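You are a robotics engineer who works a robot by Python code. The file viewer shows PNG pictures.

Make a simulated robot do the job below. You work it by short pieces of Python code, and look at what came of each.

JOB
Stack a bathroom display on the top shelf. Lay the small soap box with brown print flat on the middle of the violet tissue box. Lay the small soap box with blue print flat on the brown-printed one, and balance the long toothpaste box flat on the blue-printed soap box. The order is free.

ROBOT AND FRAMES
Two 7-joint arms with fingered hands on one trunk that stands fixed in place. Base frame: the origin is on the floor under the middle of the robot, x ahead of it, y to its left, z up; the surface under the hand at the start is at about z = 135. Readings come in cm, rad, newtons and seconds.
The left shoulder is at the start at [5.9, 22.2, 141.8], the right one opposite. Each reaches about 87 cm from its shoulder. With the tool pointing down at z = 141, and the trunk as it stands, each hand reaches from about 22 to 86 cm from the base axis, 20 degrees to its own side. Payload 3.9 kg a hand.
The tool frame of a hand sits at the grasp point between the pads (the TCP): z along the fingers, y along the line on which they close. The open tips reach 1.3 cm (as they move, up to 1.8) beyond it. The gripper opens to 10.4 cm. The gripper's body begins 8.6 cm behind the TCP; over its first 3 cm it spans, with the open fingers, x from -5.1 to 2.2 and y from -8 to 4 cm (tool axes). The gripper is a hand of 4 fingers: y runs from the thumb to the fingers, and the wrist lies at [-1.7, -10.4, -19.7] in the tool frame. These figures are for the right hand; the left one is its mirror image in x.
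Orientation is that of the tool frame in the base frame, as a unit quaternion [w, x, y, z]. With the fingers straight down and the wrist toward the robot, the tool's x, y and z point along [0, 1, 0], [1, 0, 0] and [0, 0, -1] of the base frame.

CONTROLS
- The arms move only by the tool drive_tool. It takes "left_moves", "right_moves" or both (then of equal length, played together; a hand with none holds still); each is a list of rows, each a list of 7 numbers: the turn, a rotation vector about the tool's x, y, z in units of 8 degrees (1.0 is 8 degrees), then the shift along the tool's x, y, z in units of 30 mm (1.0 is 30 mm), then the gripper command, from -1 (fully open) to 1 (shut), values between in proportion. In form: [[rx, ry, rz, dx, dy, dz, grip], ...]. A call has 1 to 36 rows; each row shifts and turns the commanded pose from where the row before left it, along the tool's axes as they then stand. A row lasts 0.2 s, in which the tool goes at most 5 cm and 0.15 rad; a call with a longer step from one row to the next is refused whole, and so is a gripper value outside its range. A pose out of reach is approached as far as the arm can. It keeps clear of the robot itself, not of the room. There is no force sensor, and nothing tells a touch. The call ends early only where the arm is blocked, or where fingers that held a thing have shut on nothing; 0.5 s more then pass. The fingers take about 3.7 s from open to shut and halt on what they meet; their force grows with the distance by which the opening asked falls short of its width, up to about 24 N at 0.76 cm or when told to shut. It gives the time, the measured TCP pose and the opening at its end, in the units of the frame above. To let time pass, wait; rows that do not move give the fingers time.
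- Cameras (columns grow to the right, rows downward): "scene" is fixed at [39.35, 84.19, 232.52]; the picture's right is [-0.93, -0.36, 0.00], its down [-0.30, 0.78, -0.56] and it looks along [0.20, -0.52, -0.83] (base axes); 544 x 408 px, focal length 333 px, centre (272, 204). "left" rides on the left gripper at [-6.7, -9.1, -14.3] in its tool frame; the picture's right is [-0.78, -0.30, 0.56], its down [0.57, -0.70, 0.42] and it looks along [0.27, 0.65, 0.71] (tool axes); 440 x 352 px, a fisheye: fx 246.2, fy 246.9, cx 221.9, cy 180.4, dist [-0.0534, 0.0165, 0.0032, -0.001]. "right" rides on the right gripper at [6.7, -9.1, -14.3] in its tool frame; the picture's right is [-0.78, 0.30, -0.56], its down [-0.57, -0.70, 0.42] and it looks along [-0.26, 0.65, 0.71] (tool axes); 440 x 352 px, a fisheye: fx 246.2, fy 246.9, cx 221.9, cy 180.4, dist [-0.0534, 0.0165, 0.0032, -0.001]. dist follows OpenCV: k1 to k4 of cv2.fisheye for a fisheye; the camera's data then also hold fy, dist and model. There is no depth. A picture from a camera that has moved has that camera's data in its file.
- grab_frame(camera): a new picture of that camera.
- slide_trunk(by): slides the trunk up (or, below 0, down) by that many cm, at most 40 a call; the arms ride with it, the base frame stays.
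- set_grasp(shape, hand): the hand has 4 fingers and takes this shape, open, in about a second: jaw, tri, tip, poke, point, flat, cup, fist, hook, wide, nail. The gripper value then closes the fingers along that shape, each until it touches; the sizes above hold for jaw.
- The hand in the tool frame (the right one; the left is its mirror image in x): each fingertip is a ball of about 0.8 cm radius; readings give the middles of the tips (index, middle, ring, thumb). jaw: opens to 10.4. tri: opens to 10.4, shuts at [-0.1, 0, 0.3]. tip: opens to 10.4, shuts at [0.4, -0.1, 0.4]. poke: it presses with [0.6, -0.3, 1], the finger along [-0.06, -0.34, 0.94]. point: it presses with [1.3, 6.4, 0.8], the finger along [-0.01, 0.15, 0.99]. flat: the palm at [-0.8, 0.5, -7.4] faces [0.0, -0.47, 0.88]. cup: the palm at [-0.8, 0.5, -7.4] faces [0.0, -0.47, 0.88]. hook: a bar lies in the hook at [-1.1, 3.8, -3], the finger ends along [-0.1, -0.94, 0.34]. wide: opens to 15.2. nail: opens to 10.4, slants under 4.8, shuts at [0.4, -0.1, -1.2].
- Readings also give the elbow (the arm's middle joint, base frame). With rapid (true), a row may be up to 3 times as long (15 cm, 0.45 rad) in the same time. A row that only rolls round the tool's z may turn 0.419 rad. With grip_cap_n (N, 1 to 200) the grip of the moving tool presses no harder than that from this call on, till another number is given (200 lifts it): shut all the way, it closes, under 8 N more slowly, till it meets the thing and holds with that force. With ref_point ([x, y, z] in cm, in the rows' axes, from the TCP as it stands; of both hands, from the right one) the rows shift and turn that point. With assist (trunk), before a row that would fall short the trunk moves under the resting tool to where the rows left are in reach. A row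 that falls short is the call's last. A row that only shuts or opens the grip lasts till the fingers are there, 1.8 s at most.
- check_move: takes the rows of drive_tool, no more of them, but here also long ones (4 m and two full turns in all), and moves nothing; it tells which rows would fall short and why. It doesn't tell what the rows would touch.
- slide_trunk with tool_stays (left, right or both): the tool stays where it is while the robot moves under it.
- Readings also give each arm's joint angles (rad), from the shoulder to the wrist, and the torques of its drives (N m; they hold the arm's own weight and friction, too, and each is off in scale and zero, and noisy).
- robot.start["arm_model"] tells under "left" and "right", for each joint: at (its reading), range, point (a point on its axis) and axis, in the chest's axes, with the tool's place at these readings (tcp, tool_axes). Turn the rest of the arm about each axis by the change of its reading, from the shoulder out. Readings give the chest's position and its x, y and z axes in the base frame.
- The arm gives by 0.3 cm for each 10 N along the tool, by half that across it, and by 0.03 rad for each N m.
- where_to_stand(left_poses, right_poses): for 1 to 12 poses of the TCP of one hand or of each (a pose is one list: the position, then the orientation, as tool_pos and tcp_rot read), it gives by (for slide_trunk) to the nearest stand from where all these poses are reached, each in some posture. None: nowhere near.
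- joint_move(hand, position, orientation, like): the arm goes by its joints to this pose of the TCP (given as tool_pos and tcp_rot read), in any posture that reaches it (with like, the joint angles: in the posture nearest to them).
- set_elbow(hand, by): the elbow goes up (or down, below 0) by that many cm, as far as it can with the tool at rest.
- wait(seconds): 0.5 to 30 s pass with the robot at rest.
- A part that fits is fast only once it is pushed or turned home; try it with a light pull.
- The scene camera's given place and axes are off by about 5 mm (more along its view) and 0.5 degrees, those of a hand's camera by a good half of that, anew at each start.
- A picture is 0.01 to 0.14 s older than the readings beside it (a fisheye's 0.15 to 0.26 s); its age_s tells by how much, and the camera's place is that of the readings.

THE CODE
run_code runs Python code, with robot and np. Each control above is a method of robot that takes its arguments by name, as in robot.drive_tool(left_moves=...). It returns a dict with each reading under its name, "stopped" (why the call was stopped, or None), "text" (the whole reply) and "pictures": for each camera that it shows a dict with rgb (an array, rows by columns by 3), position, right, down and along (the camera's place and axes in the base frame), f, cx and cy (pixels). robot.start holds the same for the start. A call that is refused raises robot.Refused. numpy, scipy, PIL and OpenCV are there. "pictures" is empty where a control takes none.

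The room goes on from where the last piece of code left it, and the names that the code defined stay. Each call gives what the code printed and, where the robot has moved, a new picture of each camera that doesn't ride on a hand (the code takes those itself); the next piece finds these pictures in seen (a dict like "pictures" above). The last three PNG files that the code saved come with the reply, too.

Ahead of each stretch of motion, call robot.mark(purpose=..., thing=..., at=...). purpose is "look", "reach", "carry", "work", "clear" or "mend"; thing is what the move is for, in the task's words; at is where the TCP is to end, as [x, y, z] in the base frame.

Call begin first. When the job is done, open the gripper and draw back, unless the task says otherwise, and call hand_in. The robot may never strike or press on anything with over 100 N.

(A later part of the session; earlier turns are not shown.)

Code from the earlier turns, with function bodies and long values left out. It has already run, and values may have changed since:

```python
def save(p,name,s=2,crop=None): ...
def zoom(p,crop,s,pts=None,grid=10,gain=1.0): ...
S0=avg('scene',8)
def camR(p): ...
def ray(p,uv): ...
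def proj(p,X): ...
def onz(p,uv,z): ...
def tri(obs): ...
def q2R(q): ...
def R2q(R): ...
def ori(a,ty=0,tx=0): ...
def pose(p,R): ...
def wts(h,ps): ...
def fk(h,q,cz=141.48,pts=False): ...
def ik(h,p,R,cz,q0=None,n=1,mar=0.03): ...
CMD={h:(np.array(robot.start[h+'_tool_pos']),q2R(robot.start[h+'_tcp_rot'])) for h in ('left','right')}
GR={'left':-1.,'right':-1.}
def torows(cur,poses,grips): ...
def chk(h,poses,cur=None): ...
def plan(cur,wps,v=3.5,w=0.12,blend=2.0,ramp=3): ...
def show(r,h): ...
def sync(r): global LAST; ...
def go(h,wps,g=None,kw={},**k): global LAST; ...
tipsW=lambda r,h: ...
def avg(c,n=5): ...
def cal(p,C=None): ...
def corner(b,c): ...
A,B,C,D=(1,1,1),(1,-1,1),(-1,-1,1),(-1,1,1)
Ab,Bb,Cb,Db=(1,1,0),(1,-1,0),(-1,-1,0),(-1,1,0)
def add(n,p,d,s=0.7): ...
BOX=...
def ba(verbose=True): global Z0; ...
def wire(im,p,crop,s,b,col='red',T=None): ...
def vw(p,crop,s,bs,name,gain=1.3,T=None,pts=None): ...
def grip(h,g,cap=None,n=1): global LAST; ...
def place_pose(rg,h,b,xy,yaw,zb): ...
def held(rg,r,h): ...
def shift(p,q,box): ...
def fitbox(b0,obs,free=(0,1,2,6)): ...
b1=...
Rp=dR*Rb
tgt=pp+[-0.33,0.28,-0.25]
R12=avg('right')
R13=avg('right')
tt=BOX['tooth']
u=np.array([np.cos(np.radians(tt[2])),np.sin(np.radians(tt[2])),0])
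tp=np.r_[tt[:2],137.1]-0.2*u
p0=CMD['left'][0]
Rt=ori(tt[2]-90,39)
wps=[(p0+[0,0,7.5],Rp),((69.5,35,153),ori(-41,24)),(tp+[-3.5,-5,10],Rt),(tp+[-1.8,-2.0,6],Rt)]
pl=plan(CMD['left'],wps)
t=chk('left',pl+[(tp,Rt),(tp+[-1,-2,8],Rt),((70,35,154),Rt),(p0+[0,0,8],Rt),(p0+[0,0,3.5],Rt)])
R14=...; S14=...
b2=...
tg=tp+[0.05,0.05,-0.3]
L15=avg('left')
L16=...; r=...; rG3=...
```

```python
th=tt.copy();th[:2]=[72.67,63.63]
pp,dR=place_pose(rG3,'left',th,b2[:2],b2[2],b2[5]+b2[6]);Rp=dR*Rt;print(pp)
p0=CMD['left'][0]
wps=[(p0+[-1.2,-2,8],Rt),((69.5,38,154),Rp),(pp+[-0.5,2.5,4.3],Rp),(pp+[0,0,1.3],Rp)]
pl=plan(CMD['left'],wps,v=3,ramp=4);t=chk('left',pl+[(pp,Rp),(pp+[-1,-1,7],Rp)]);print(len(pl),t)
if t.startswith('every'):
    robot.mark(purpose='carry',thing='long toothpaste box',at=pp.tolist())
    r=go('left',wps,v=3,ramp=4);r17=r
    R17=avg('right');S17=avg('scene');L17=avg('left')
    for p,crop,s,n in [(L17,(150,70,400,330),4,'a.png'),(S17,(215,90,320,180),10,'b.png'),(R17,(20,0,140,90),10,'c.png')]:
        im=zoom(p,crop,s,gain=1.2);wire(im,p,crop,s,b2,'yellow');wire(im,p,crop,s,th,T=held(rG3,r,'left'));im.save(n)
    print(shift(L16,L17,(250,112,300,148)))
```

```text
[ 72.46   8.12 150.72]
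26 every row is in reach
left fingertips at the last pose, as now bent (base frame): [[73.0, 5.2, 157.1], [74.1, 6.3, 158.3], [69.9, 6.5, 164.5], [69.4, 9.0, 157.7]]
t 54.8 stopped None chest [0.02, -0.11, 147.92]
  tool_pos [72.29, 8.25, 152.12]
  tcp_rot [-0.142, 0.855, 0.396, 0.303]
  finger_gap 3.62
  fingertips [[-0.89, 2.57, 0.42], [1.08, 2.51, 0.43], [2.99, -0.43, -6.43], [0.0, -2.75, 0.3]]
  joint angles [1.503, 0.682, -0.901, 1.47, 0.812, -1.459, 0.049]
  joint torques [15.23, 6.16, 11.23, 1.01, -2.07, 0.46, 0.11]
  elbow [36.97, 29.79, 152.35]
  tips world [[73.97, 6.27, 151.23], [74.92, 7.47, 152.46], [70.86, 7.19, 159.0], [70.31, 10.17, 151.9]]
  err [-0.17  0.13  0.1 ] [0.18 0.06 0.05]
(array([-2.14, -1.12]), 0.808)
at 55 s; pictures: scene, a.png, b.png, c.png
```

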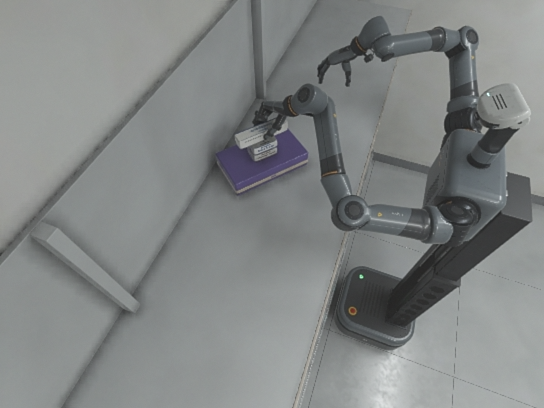

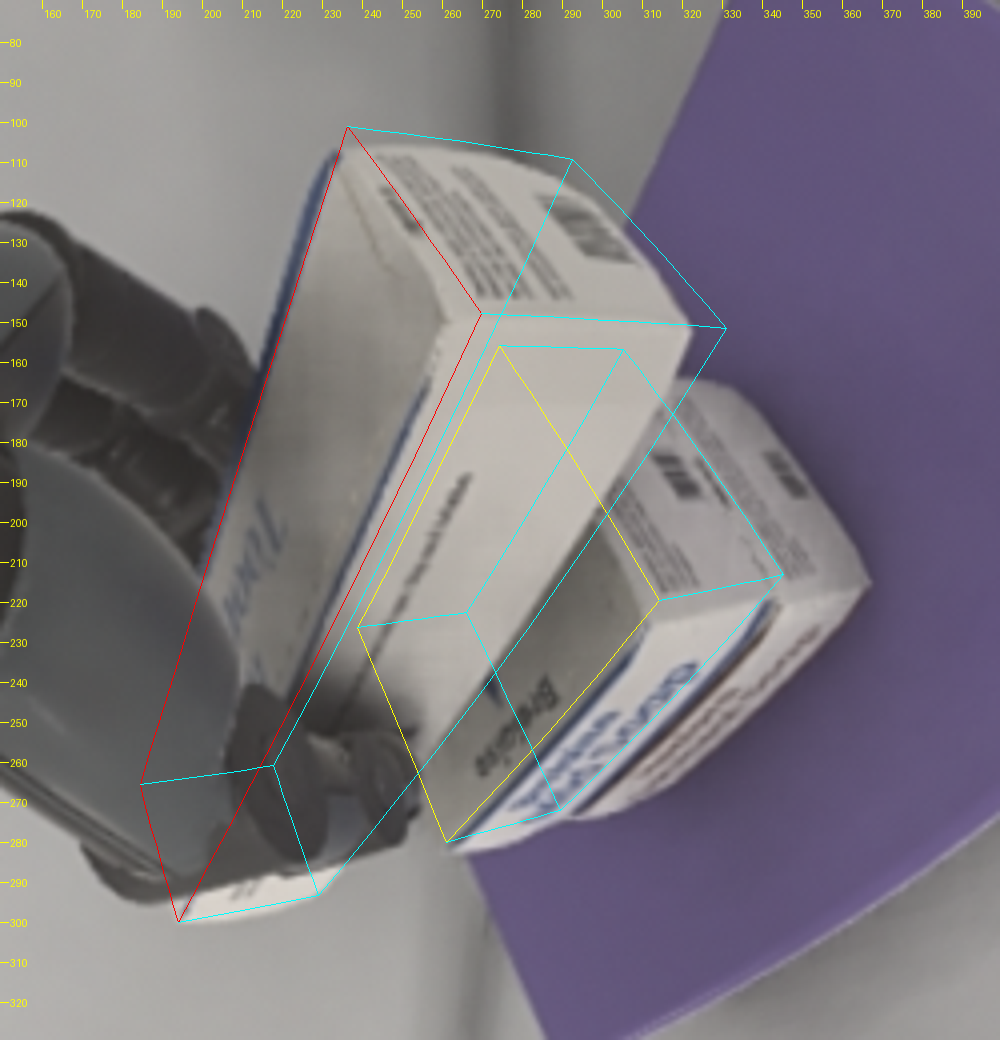

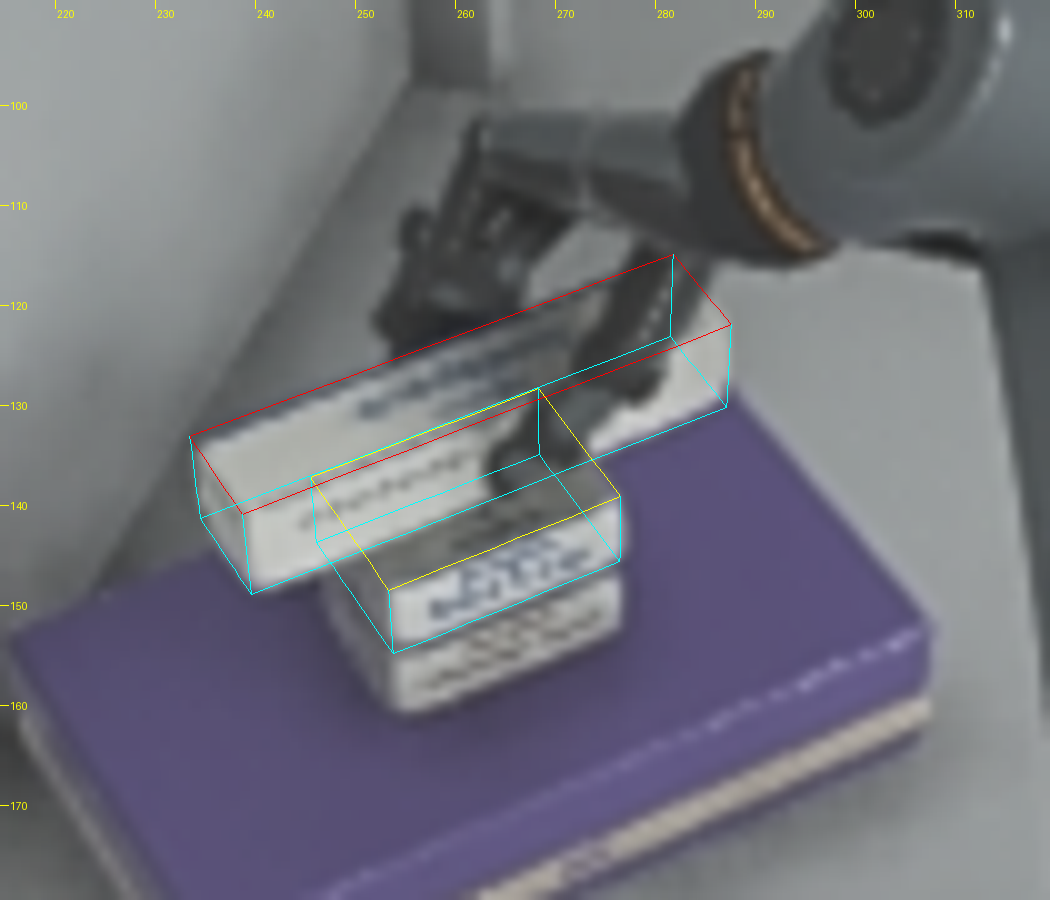

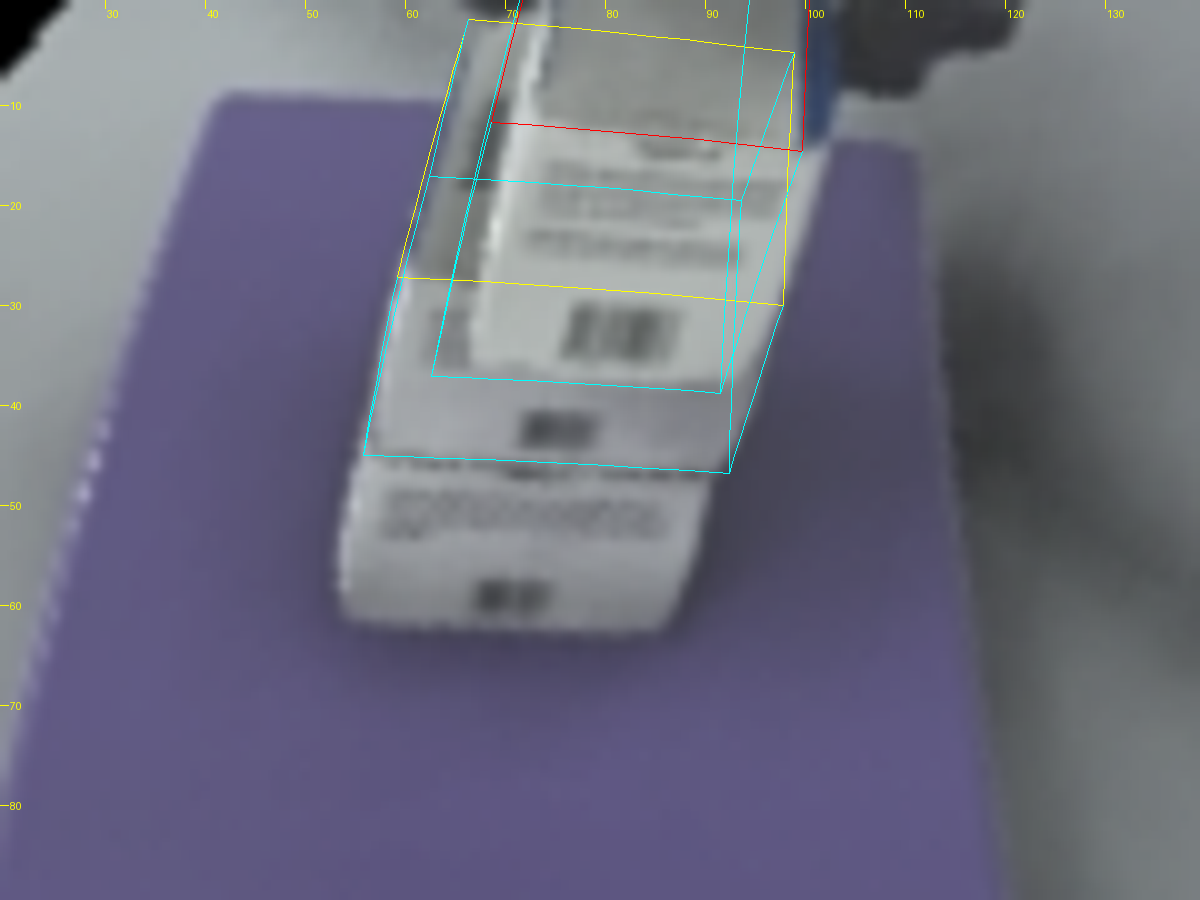

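```python
tgt=pp+[-0.05,0.05,-0.2]
robot.mark(purpose='carry',thing='long toothpaste box',at=tgt.tolist())
r=go('left',[(tgt,Rp)],v=0.5,ramp=2);r18=r
R18=avg('right');L18=avg('left');S18=avg('scene')
print(shift(L17,L18,(250,112,300,148)))
zoom(R18,(20,0,140,90),8,gain=1.2).save('a.png');zoom(L18,(150,70,400,330),4,gain=1.2).save('b.png');zoom(S18,(215,90,320,180),10,gain=1.2).save('c.png')
```

```text
t 55.9 stopped None chest [0.01, -0.09, 147.92]
  tool_pos [72.24, 8.2, 150.96]
  tcp_rot [-0.143, 0.855, 0.397, 0.302]
  finger_gap 3.62
  fingertips [[-0.89, 2.57, 0.42], [1.08, 2.51, 0.43], [2.99, -0.43, -6.43], [0.0, -2.75, 0.3]]
  joint angles [1.475, 0.688, -0.906, 1.494, 0.792, -1.449, 0.065]
  joint torques [14.77, 5.24, 10.25, 0.86, -1.55, 0.32, 0.13]
  elbow [36.89, 30.41, 151.46]
  tips world [[73.93, 6.22, 150.06], [74.88, 7.43, 151.29], [70.82, 7.13, 157.84], [70.26, 10.12, 150.74]]
  err [-0.17  0.03  0.44] [0.2  0.19 0.2 ]
(array([0.54, 0.09]), 0.977)
at 56 s; pictures: scene, a.png, b.png, c.png
```

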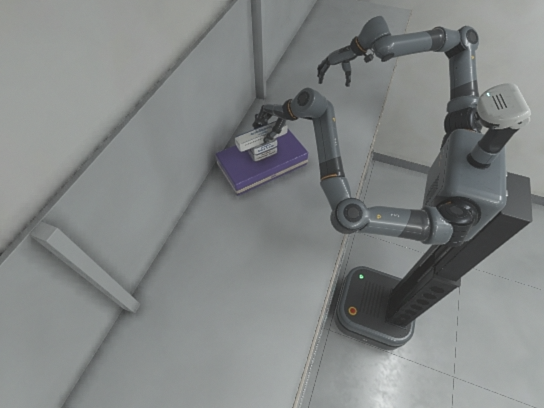

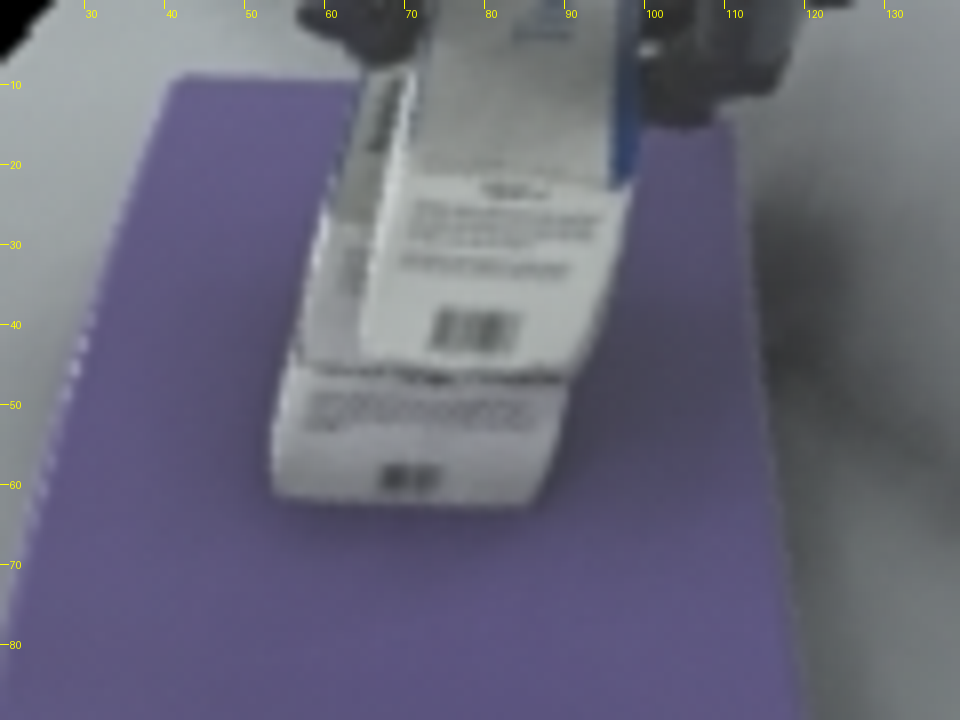

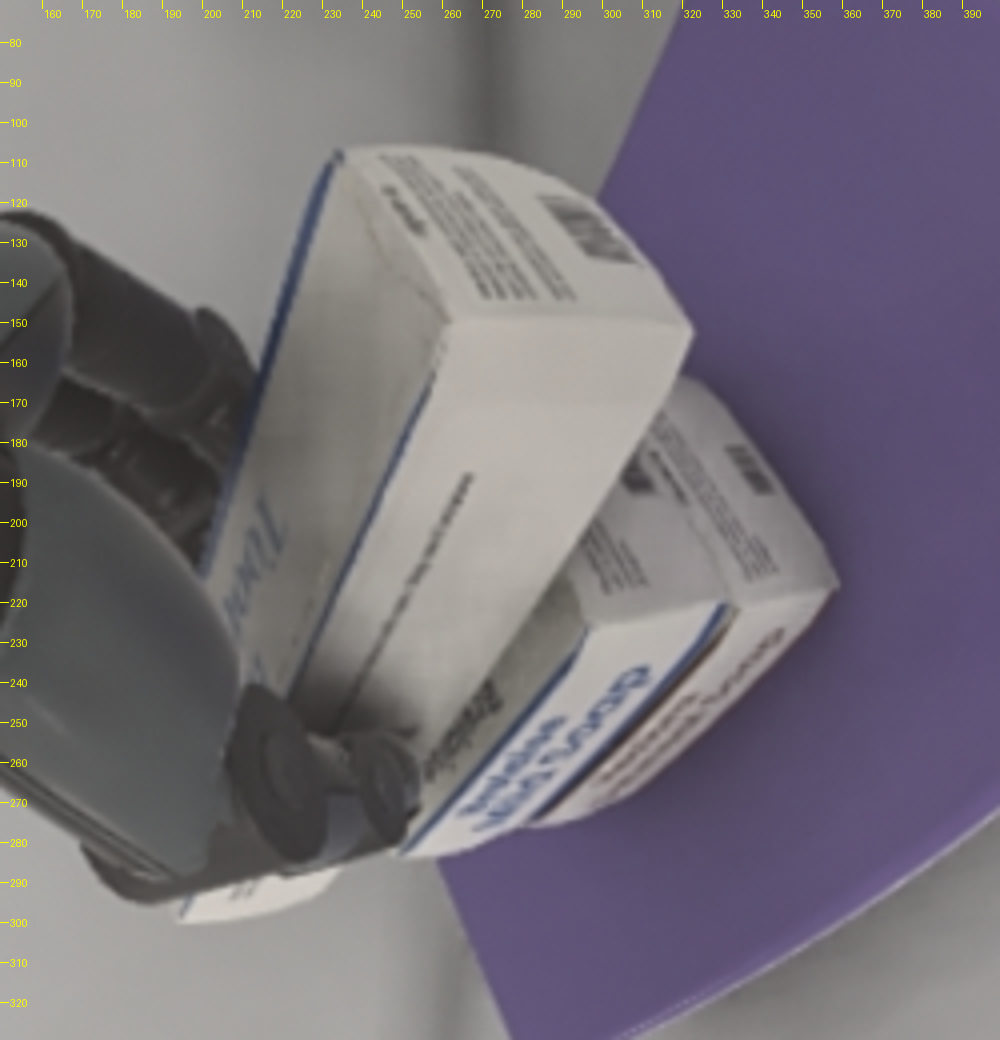

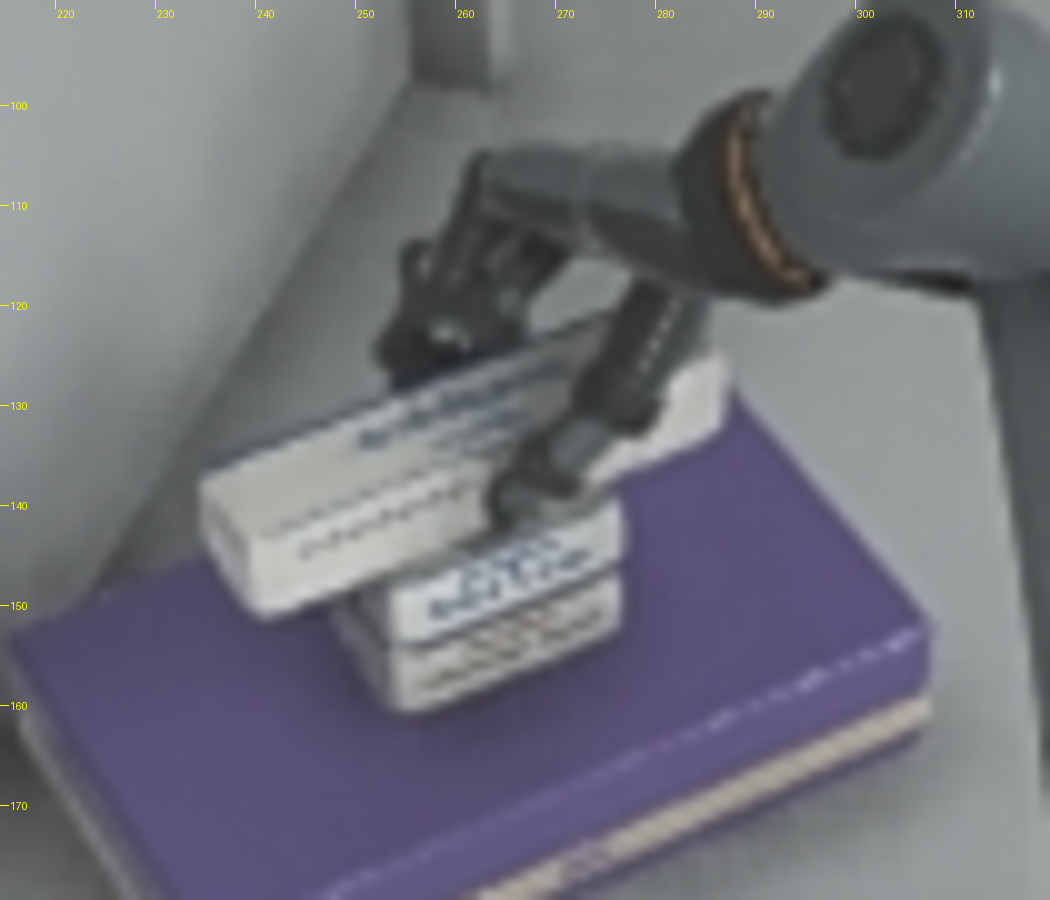

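```python
robot.mark(purpose='clear',thing='long toothpaste box',at=[55,26,163])
r=grip('left',-0.6)
R19=avg('right');L19=avg('left')
print(shift(R18,R19,(68,22,95,44)),shift(R18,R19,(56,47,88,63)))
zoom(R19,(20,0,140,90),8,gain=1.2).save('a.png');zoom(L19,(150,70,400,330),4,gain=1.2).save('b.png')
p0=CMD['left'][0]
wps=[(p0+[-1,-1.1,8.5],Rp),((55,26,163),ori(-30,20))]
pl=plan(CMD['left'],wps,v=3);print(chk('left',pl));print(np.array([x[0] for x in pl]))
```

```text
t 57.5 stopped None chest [-0.02, -0.1, 147.92]
  tool_pos [72.19, 8.17, 150.94]
  tcp_rot [-0.141, 0.856, 0.395, 0.302]
  finger_gap 8.44
  fingertips [[-1.07, 4.97, 0.34], [1.09, 4.88, 0.39], [2.99, -0.73, -5.37], [0.02, -5.01, 0.36]]
  joint angles [1.475, 0.688, -0.906, 1.494, 0.794, -1.449, 0.063]
  joint torques [15.22, 5.61, 10.33, 0.74, -1.78, 0.42, 0.08]
  elbow [36.89, 30.41, 151.46]
  tips world [[75.57, 4.48, 149.99], [76.62, 5.84, 151.31], [70.97, 7.83, 157.0], [68.53, 11.6, 150.69]]
  err [-0.22 -0.    0.42] [ 0.06  0.16 -0.11]
(array([-0.55,  0.14]), 0.97) (array([-0.09, -0.18]), 0.97)
every row is in reach
left fingertips at the last pose, as now bent (base frame): [[58.7, 22.8, 162.5], [59.7, 24.6, 163.2], [54.7, 27.2, 169.3], [50.5, 28.6, 163.0]]
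[[ 72.35   8.1  151.07]
 [ 72.17   7.91 152.54]
 [ 71.89   7.62 154.9 ]
 [ 71.42   7.5  157.42]
 [ 70.35   8.37 159.01]
 [ 68.7   10.21 159.67]
 [ 66.9   12.28 160.12]
 [ 65.1   14.36 160.55]
 [ 63.29  16.44 160.99]
 [ 61.49  18.52 161.43]
 [ 59.69  20.59 161.86]
 [ 57.88  22.67 162.3 ]
 [ 56.32  24.48 162.68]
 [ 55.36  25.58 162.91]
 [ 55.    26.   163.  ]]
at 58 s; pictures: scene, a.png, b.png
```

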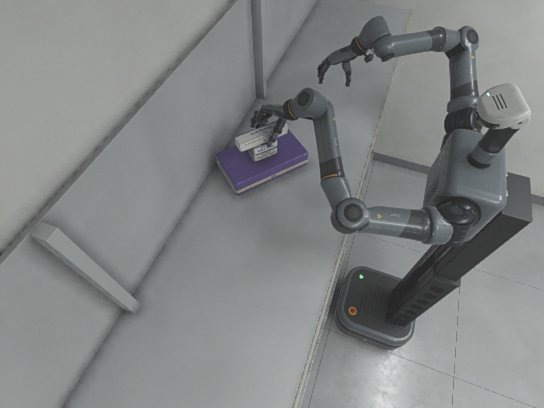

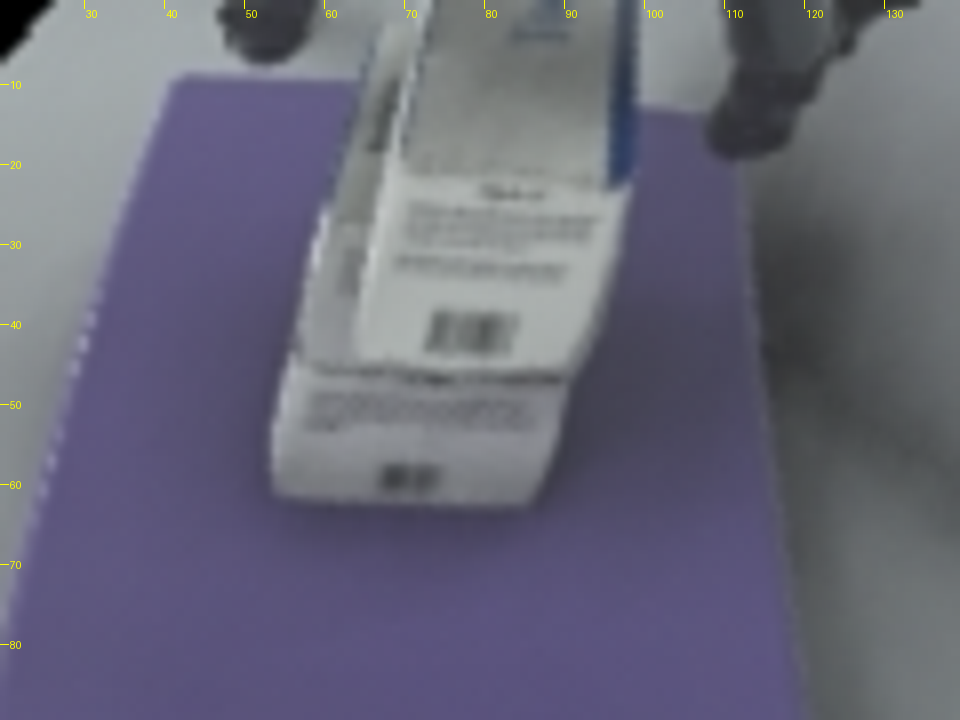

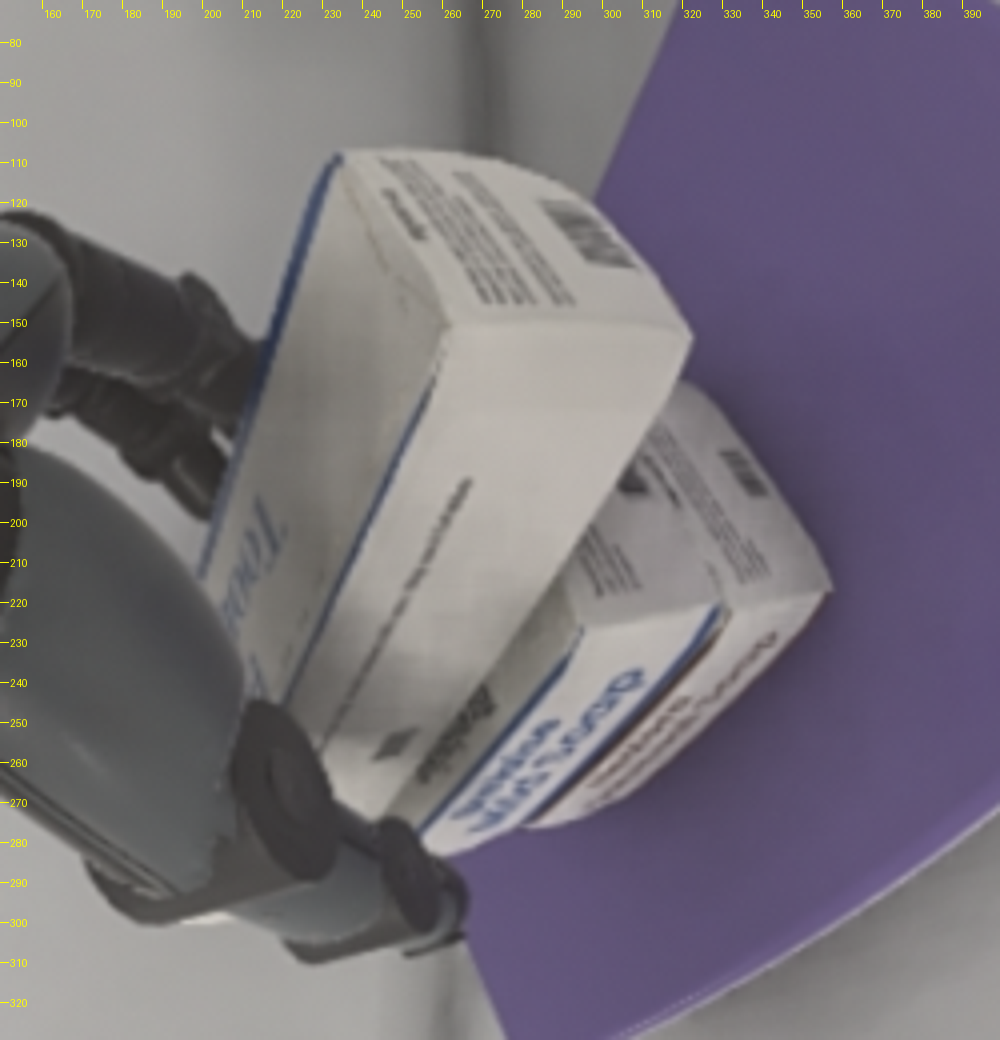

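```python
r=go('left',wps,v=3,g=-1)
R20=avg('right');L20=avg('left');S20=avg('scene')
print(shift(R19,R20,(68,22,95,44)),shift(S0,S20,(230,165,300,200)))
b3=np.r_[b2[:3],tt[3:6],b2[5]+b2[6]]
save(L20,'a.png',3);vw(S20,(205,105,320,205),9,[BOX['tis'],b3],'b.png');zoom(S20,(205,105,320,205),9,gain=1.2).save('c.png')
```

```text
t 61.5 stopped None chest [0.11, -0.05, 147.99]
  tool_pos [54.89, 26.01, 163.33]
  tcp_rot [-0.089, 0.853, 0.491, 0.151]
  finger_gap 9.52
  fingertips [[-1.14, 5.54, 0.34], [1.03, 5.97, 0.49], [2.99, -0.73, -5.37], [-0.01, -5.9, 0.13]]
  joint angles [1.421, 1.281, -0.464, 1.85, 1.436, -1.794, 0.187]
  joint torques [10.89, 4.28, 8.34, -0.72, -1.49, 0.57, 0.06]
  elbow [26.36, 44.14, 156.53]
  tips world [[59.2, 22.41, 162.6], [60.62, 24.0, 163.2], [54.76, 27.19, 169.4], [49.8, 29.0, 163.23]]
  err [-0.11  0.01  0.33] [ 0.27  0.08 -0.11]
(array([-0.2 , -0.01]), 0.93) (array([-0.04,  0.03]), 0.988)
at 62 s; pictures: scene, a.png, b.png, c.png
```

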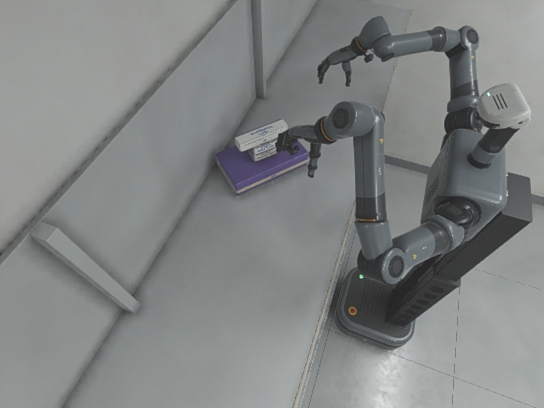

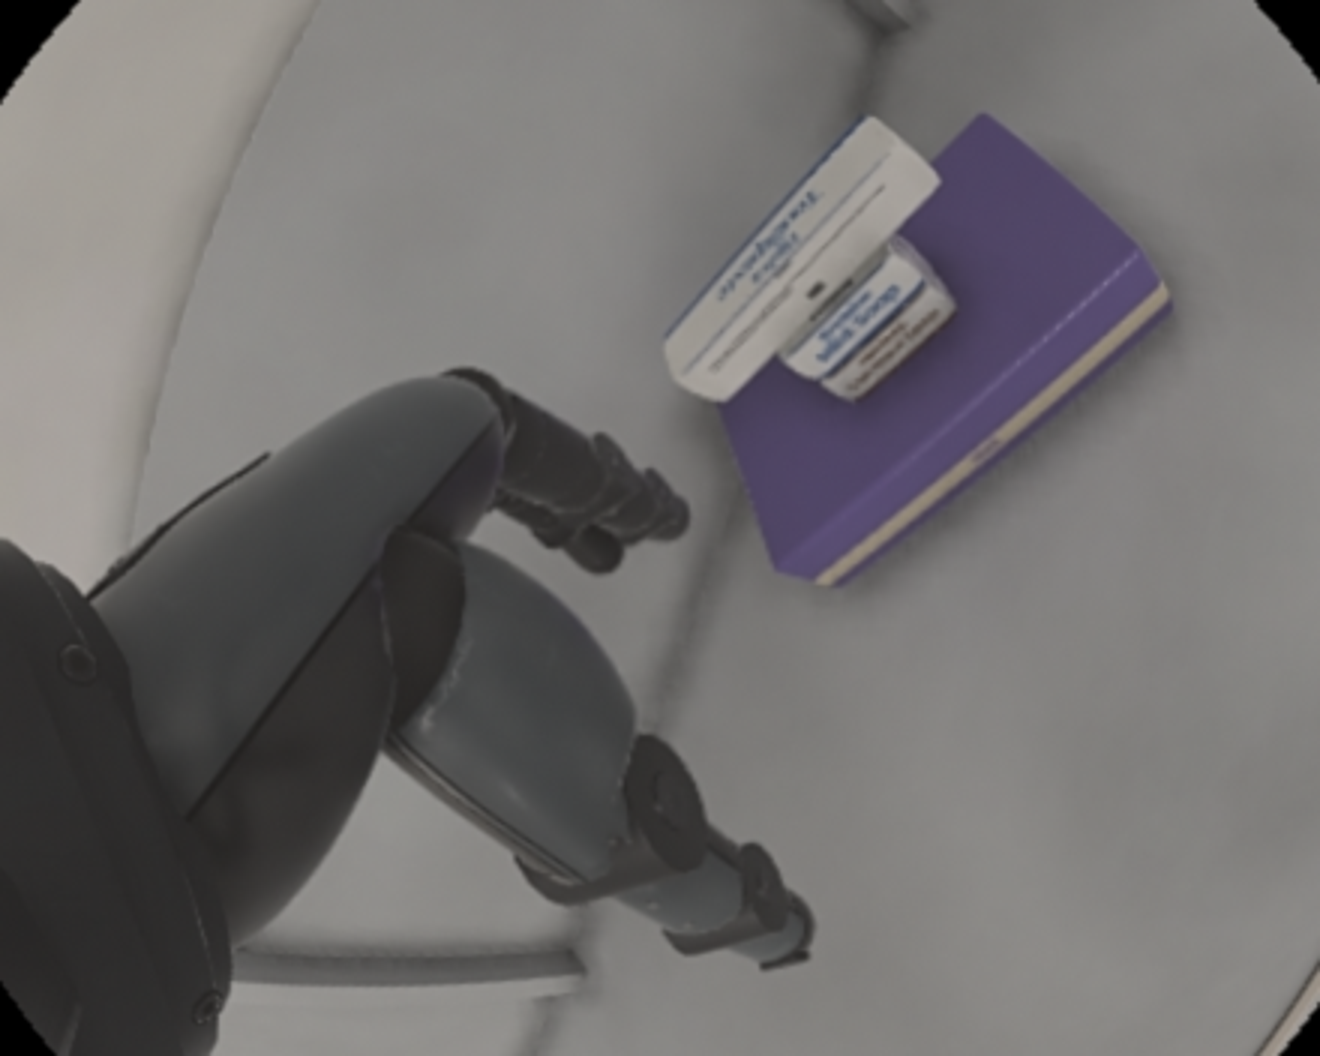

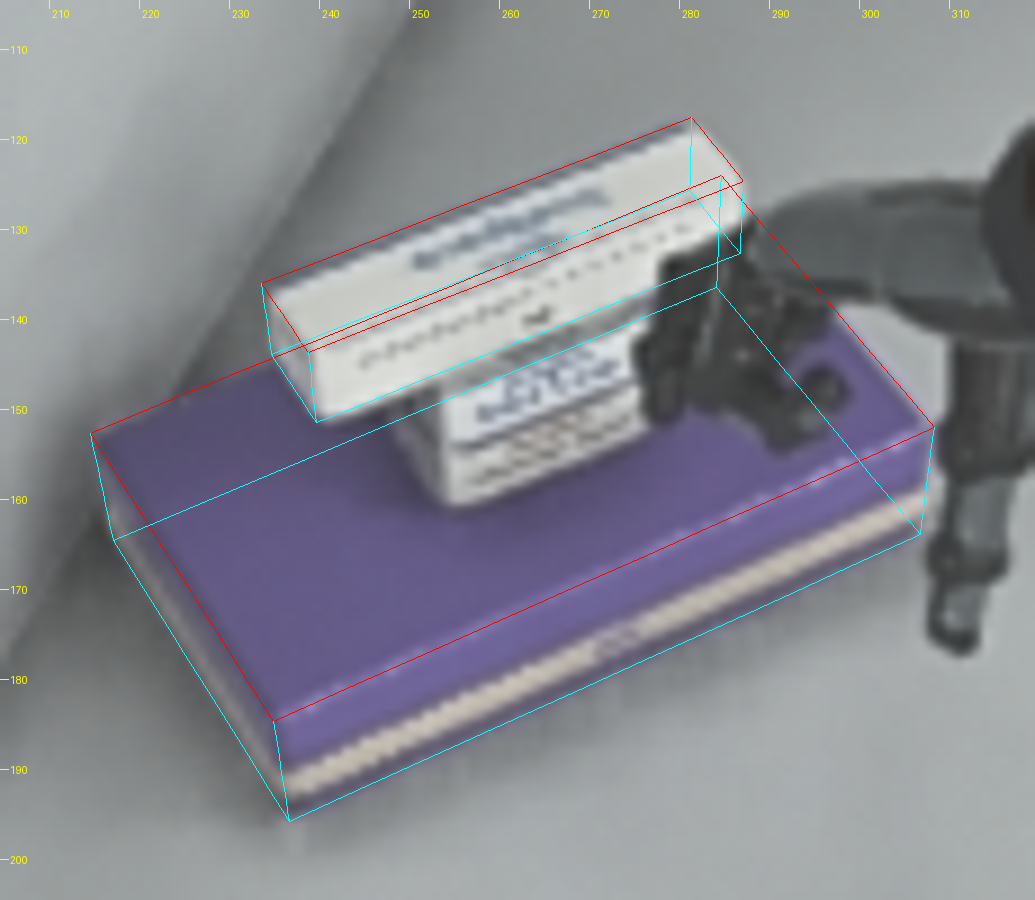

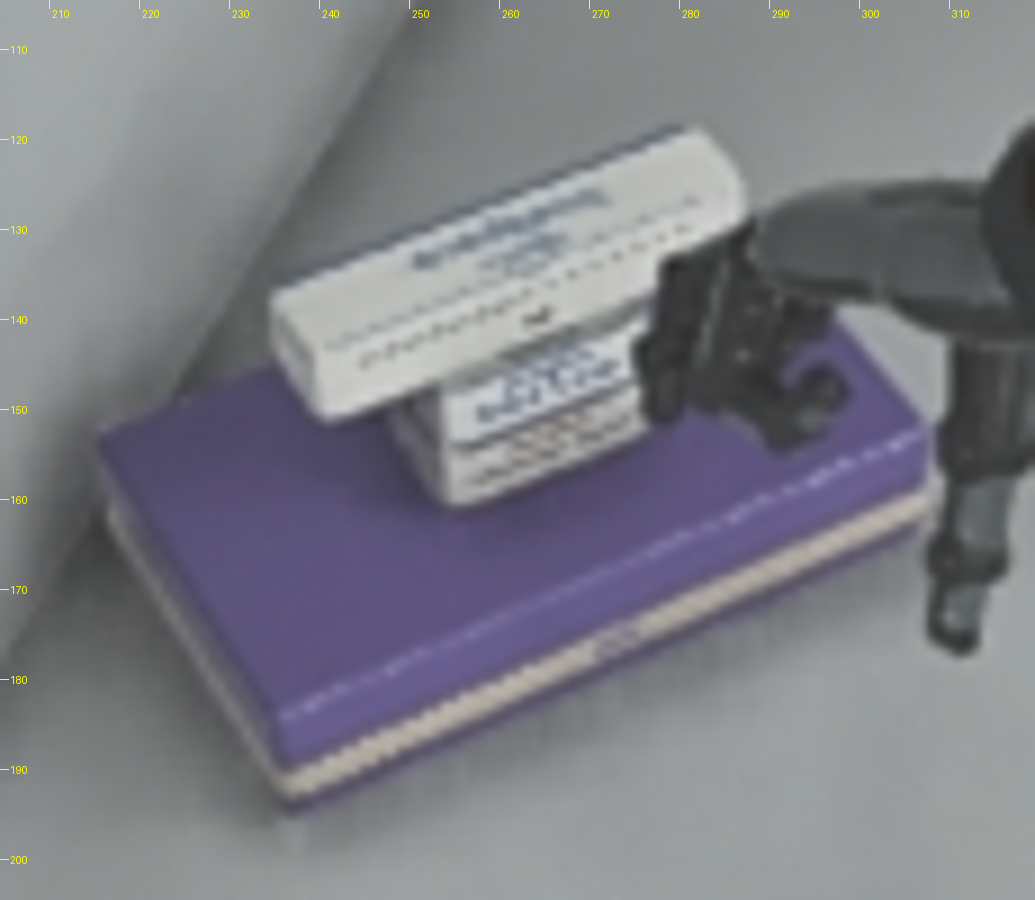

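Request:
hand_in()

```text
Handed in.
```

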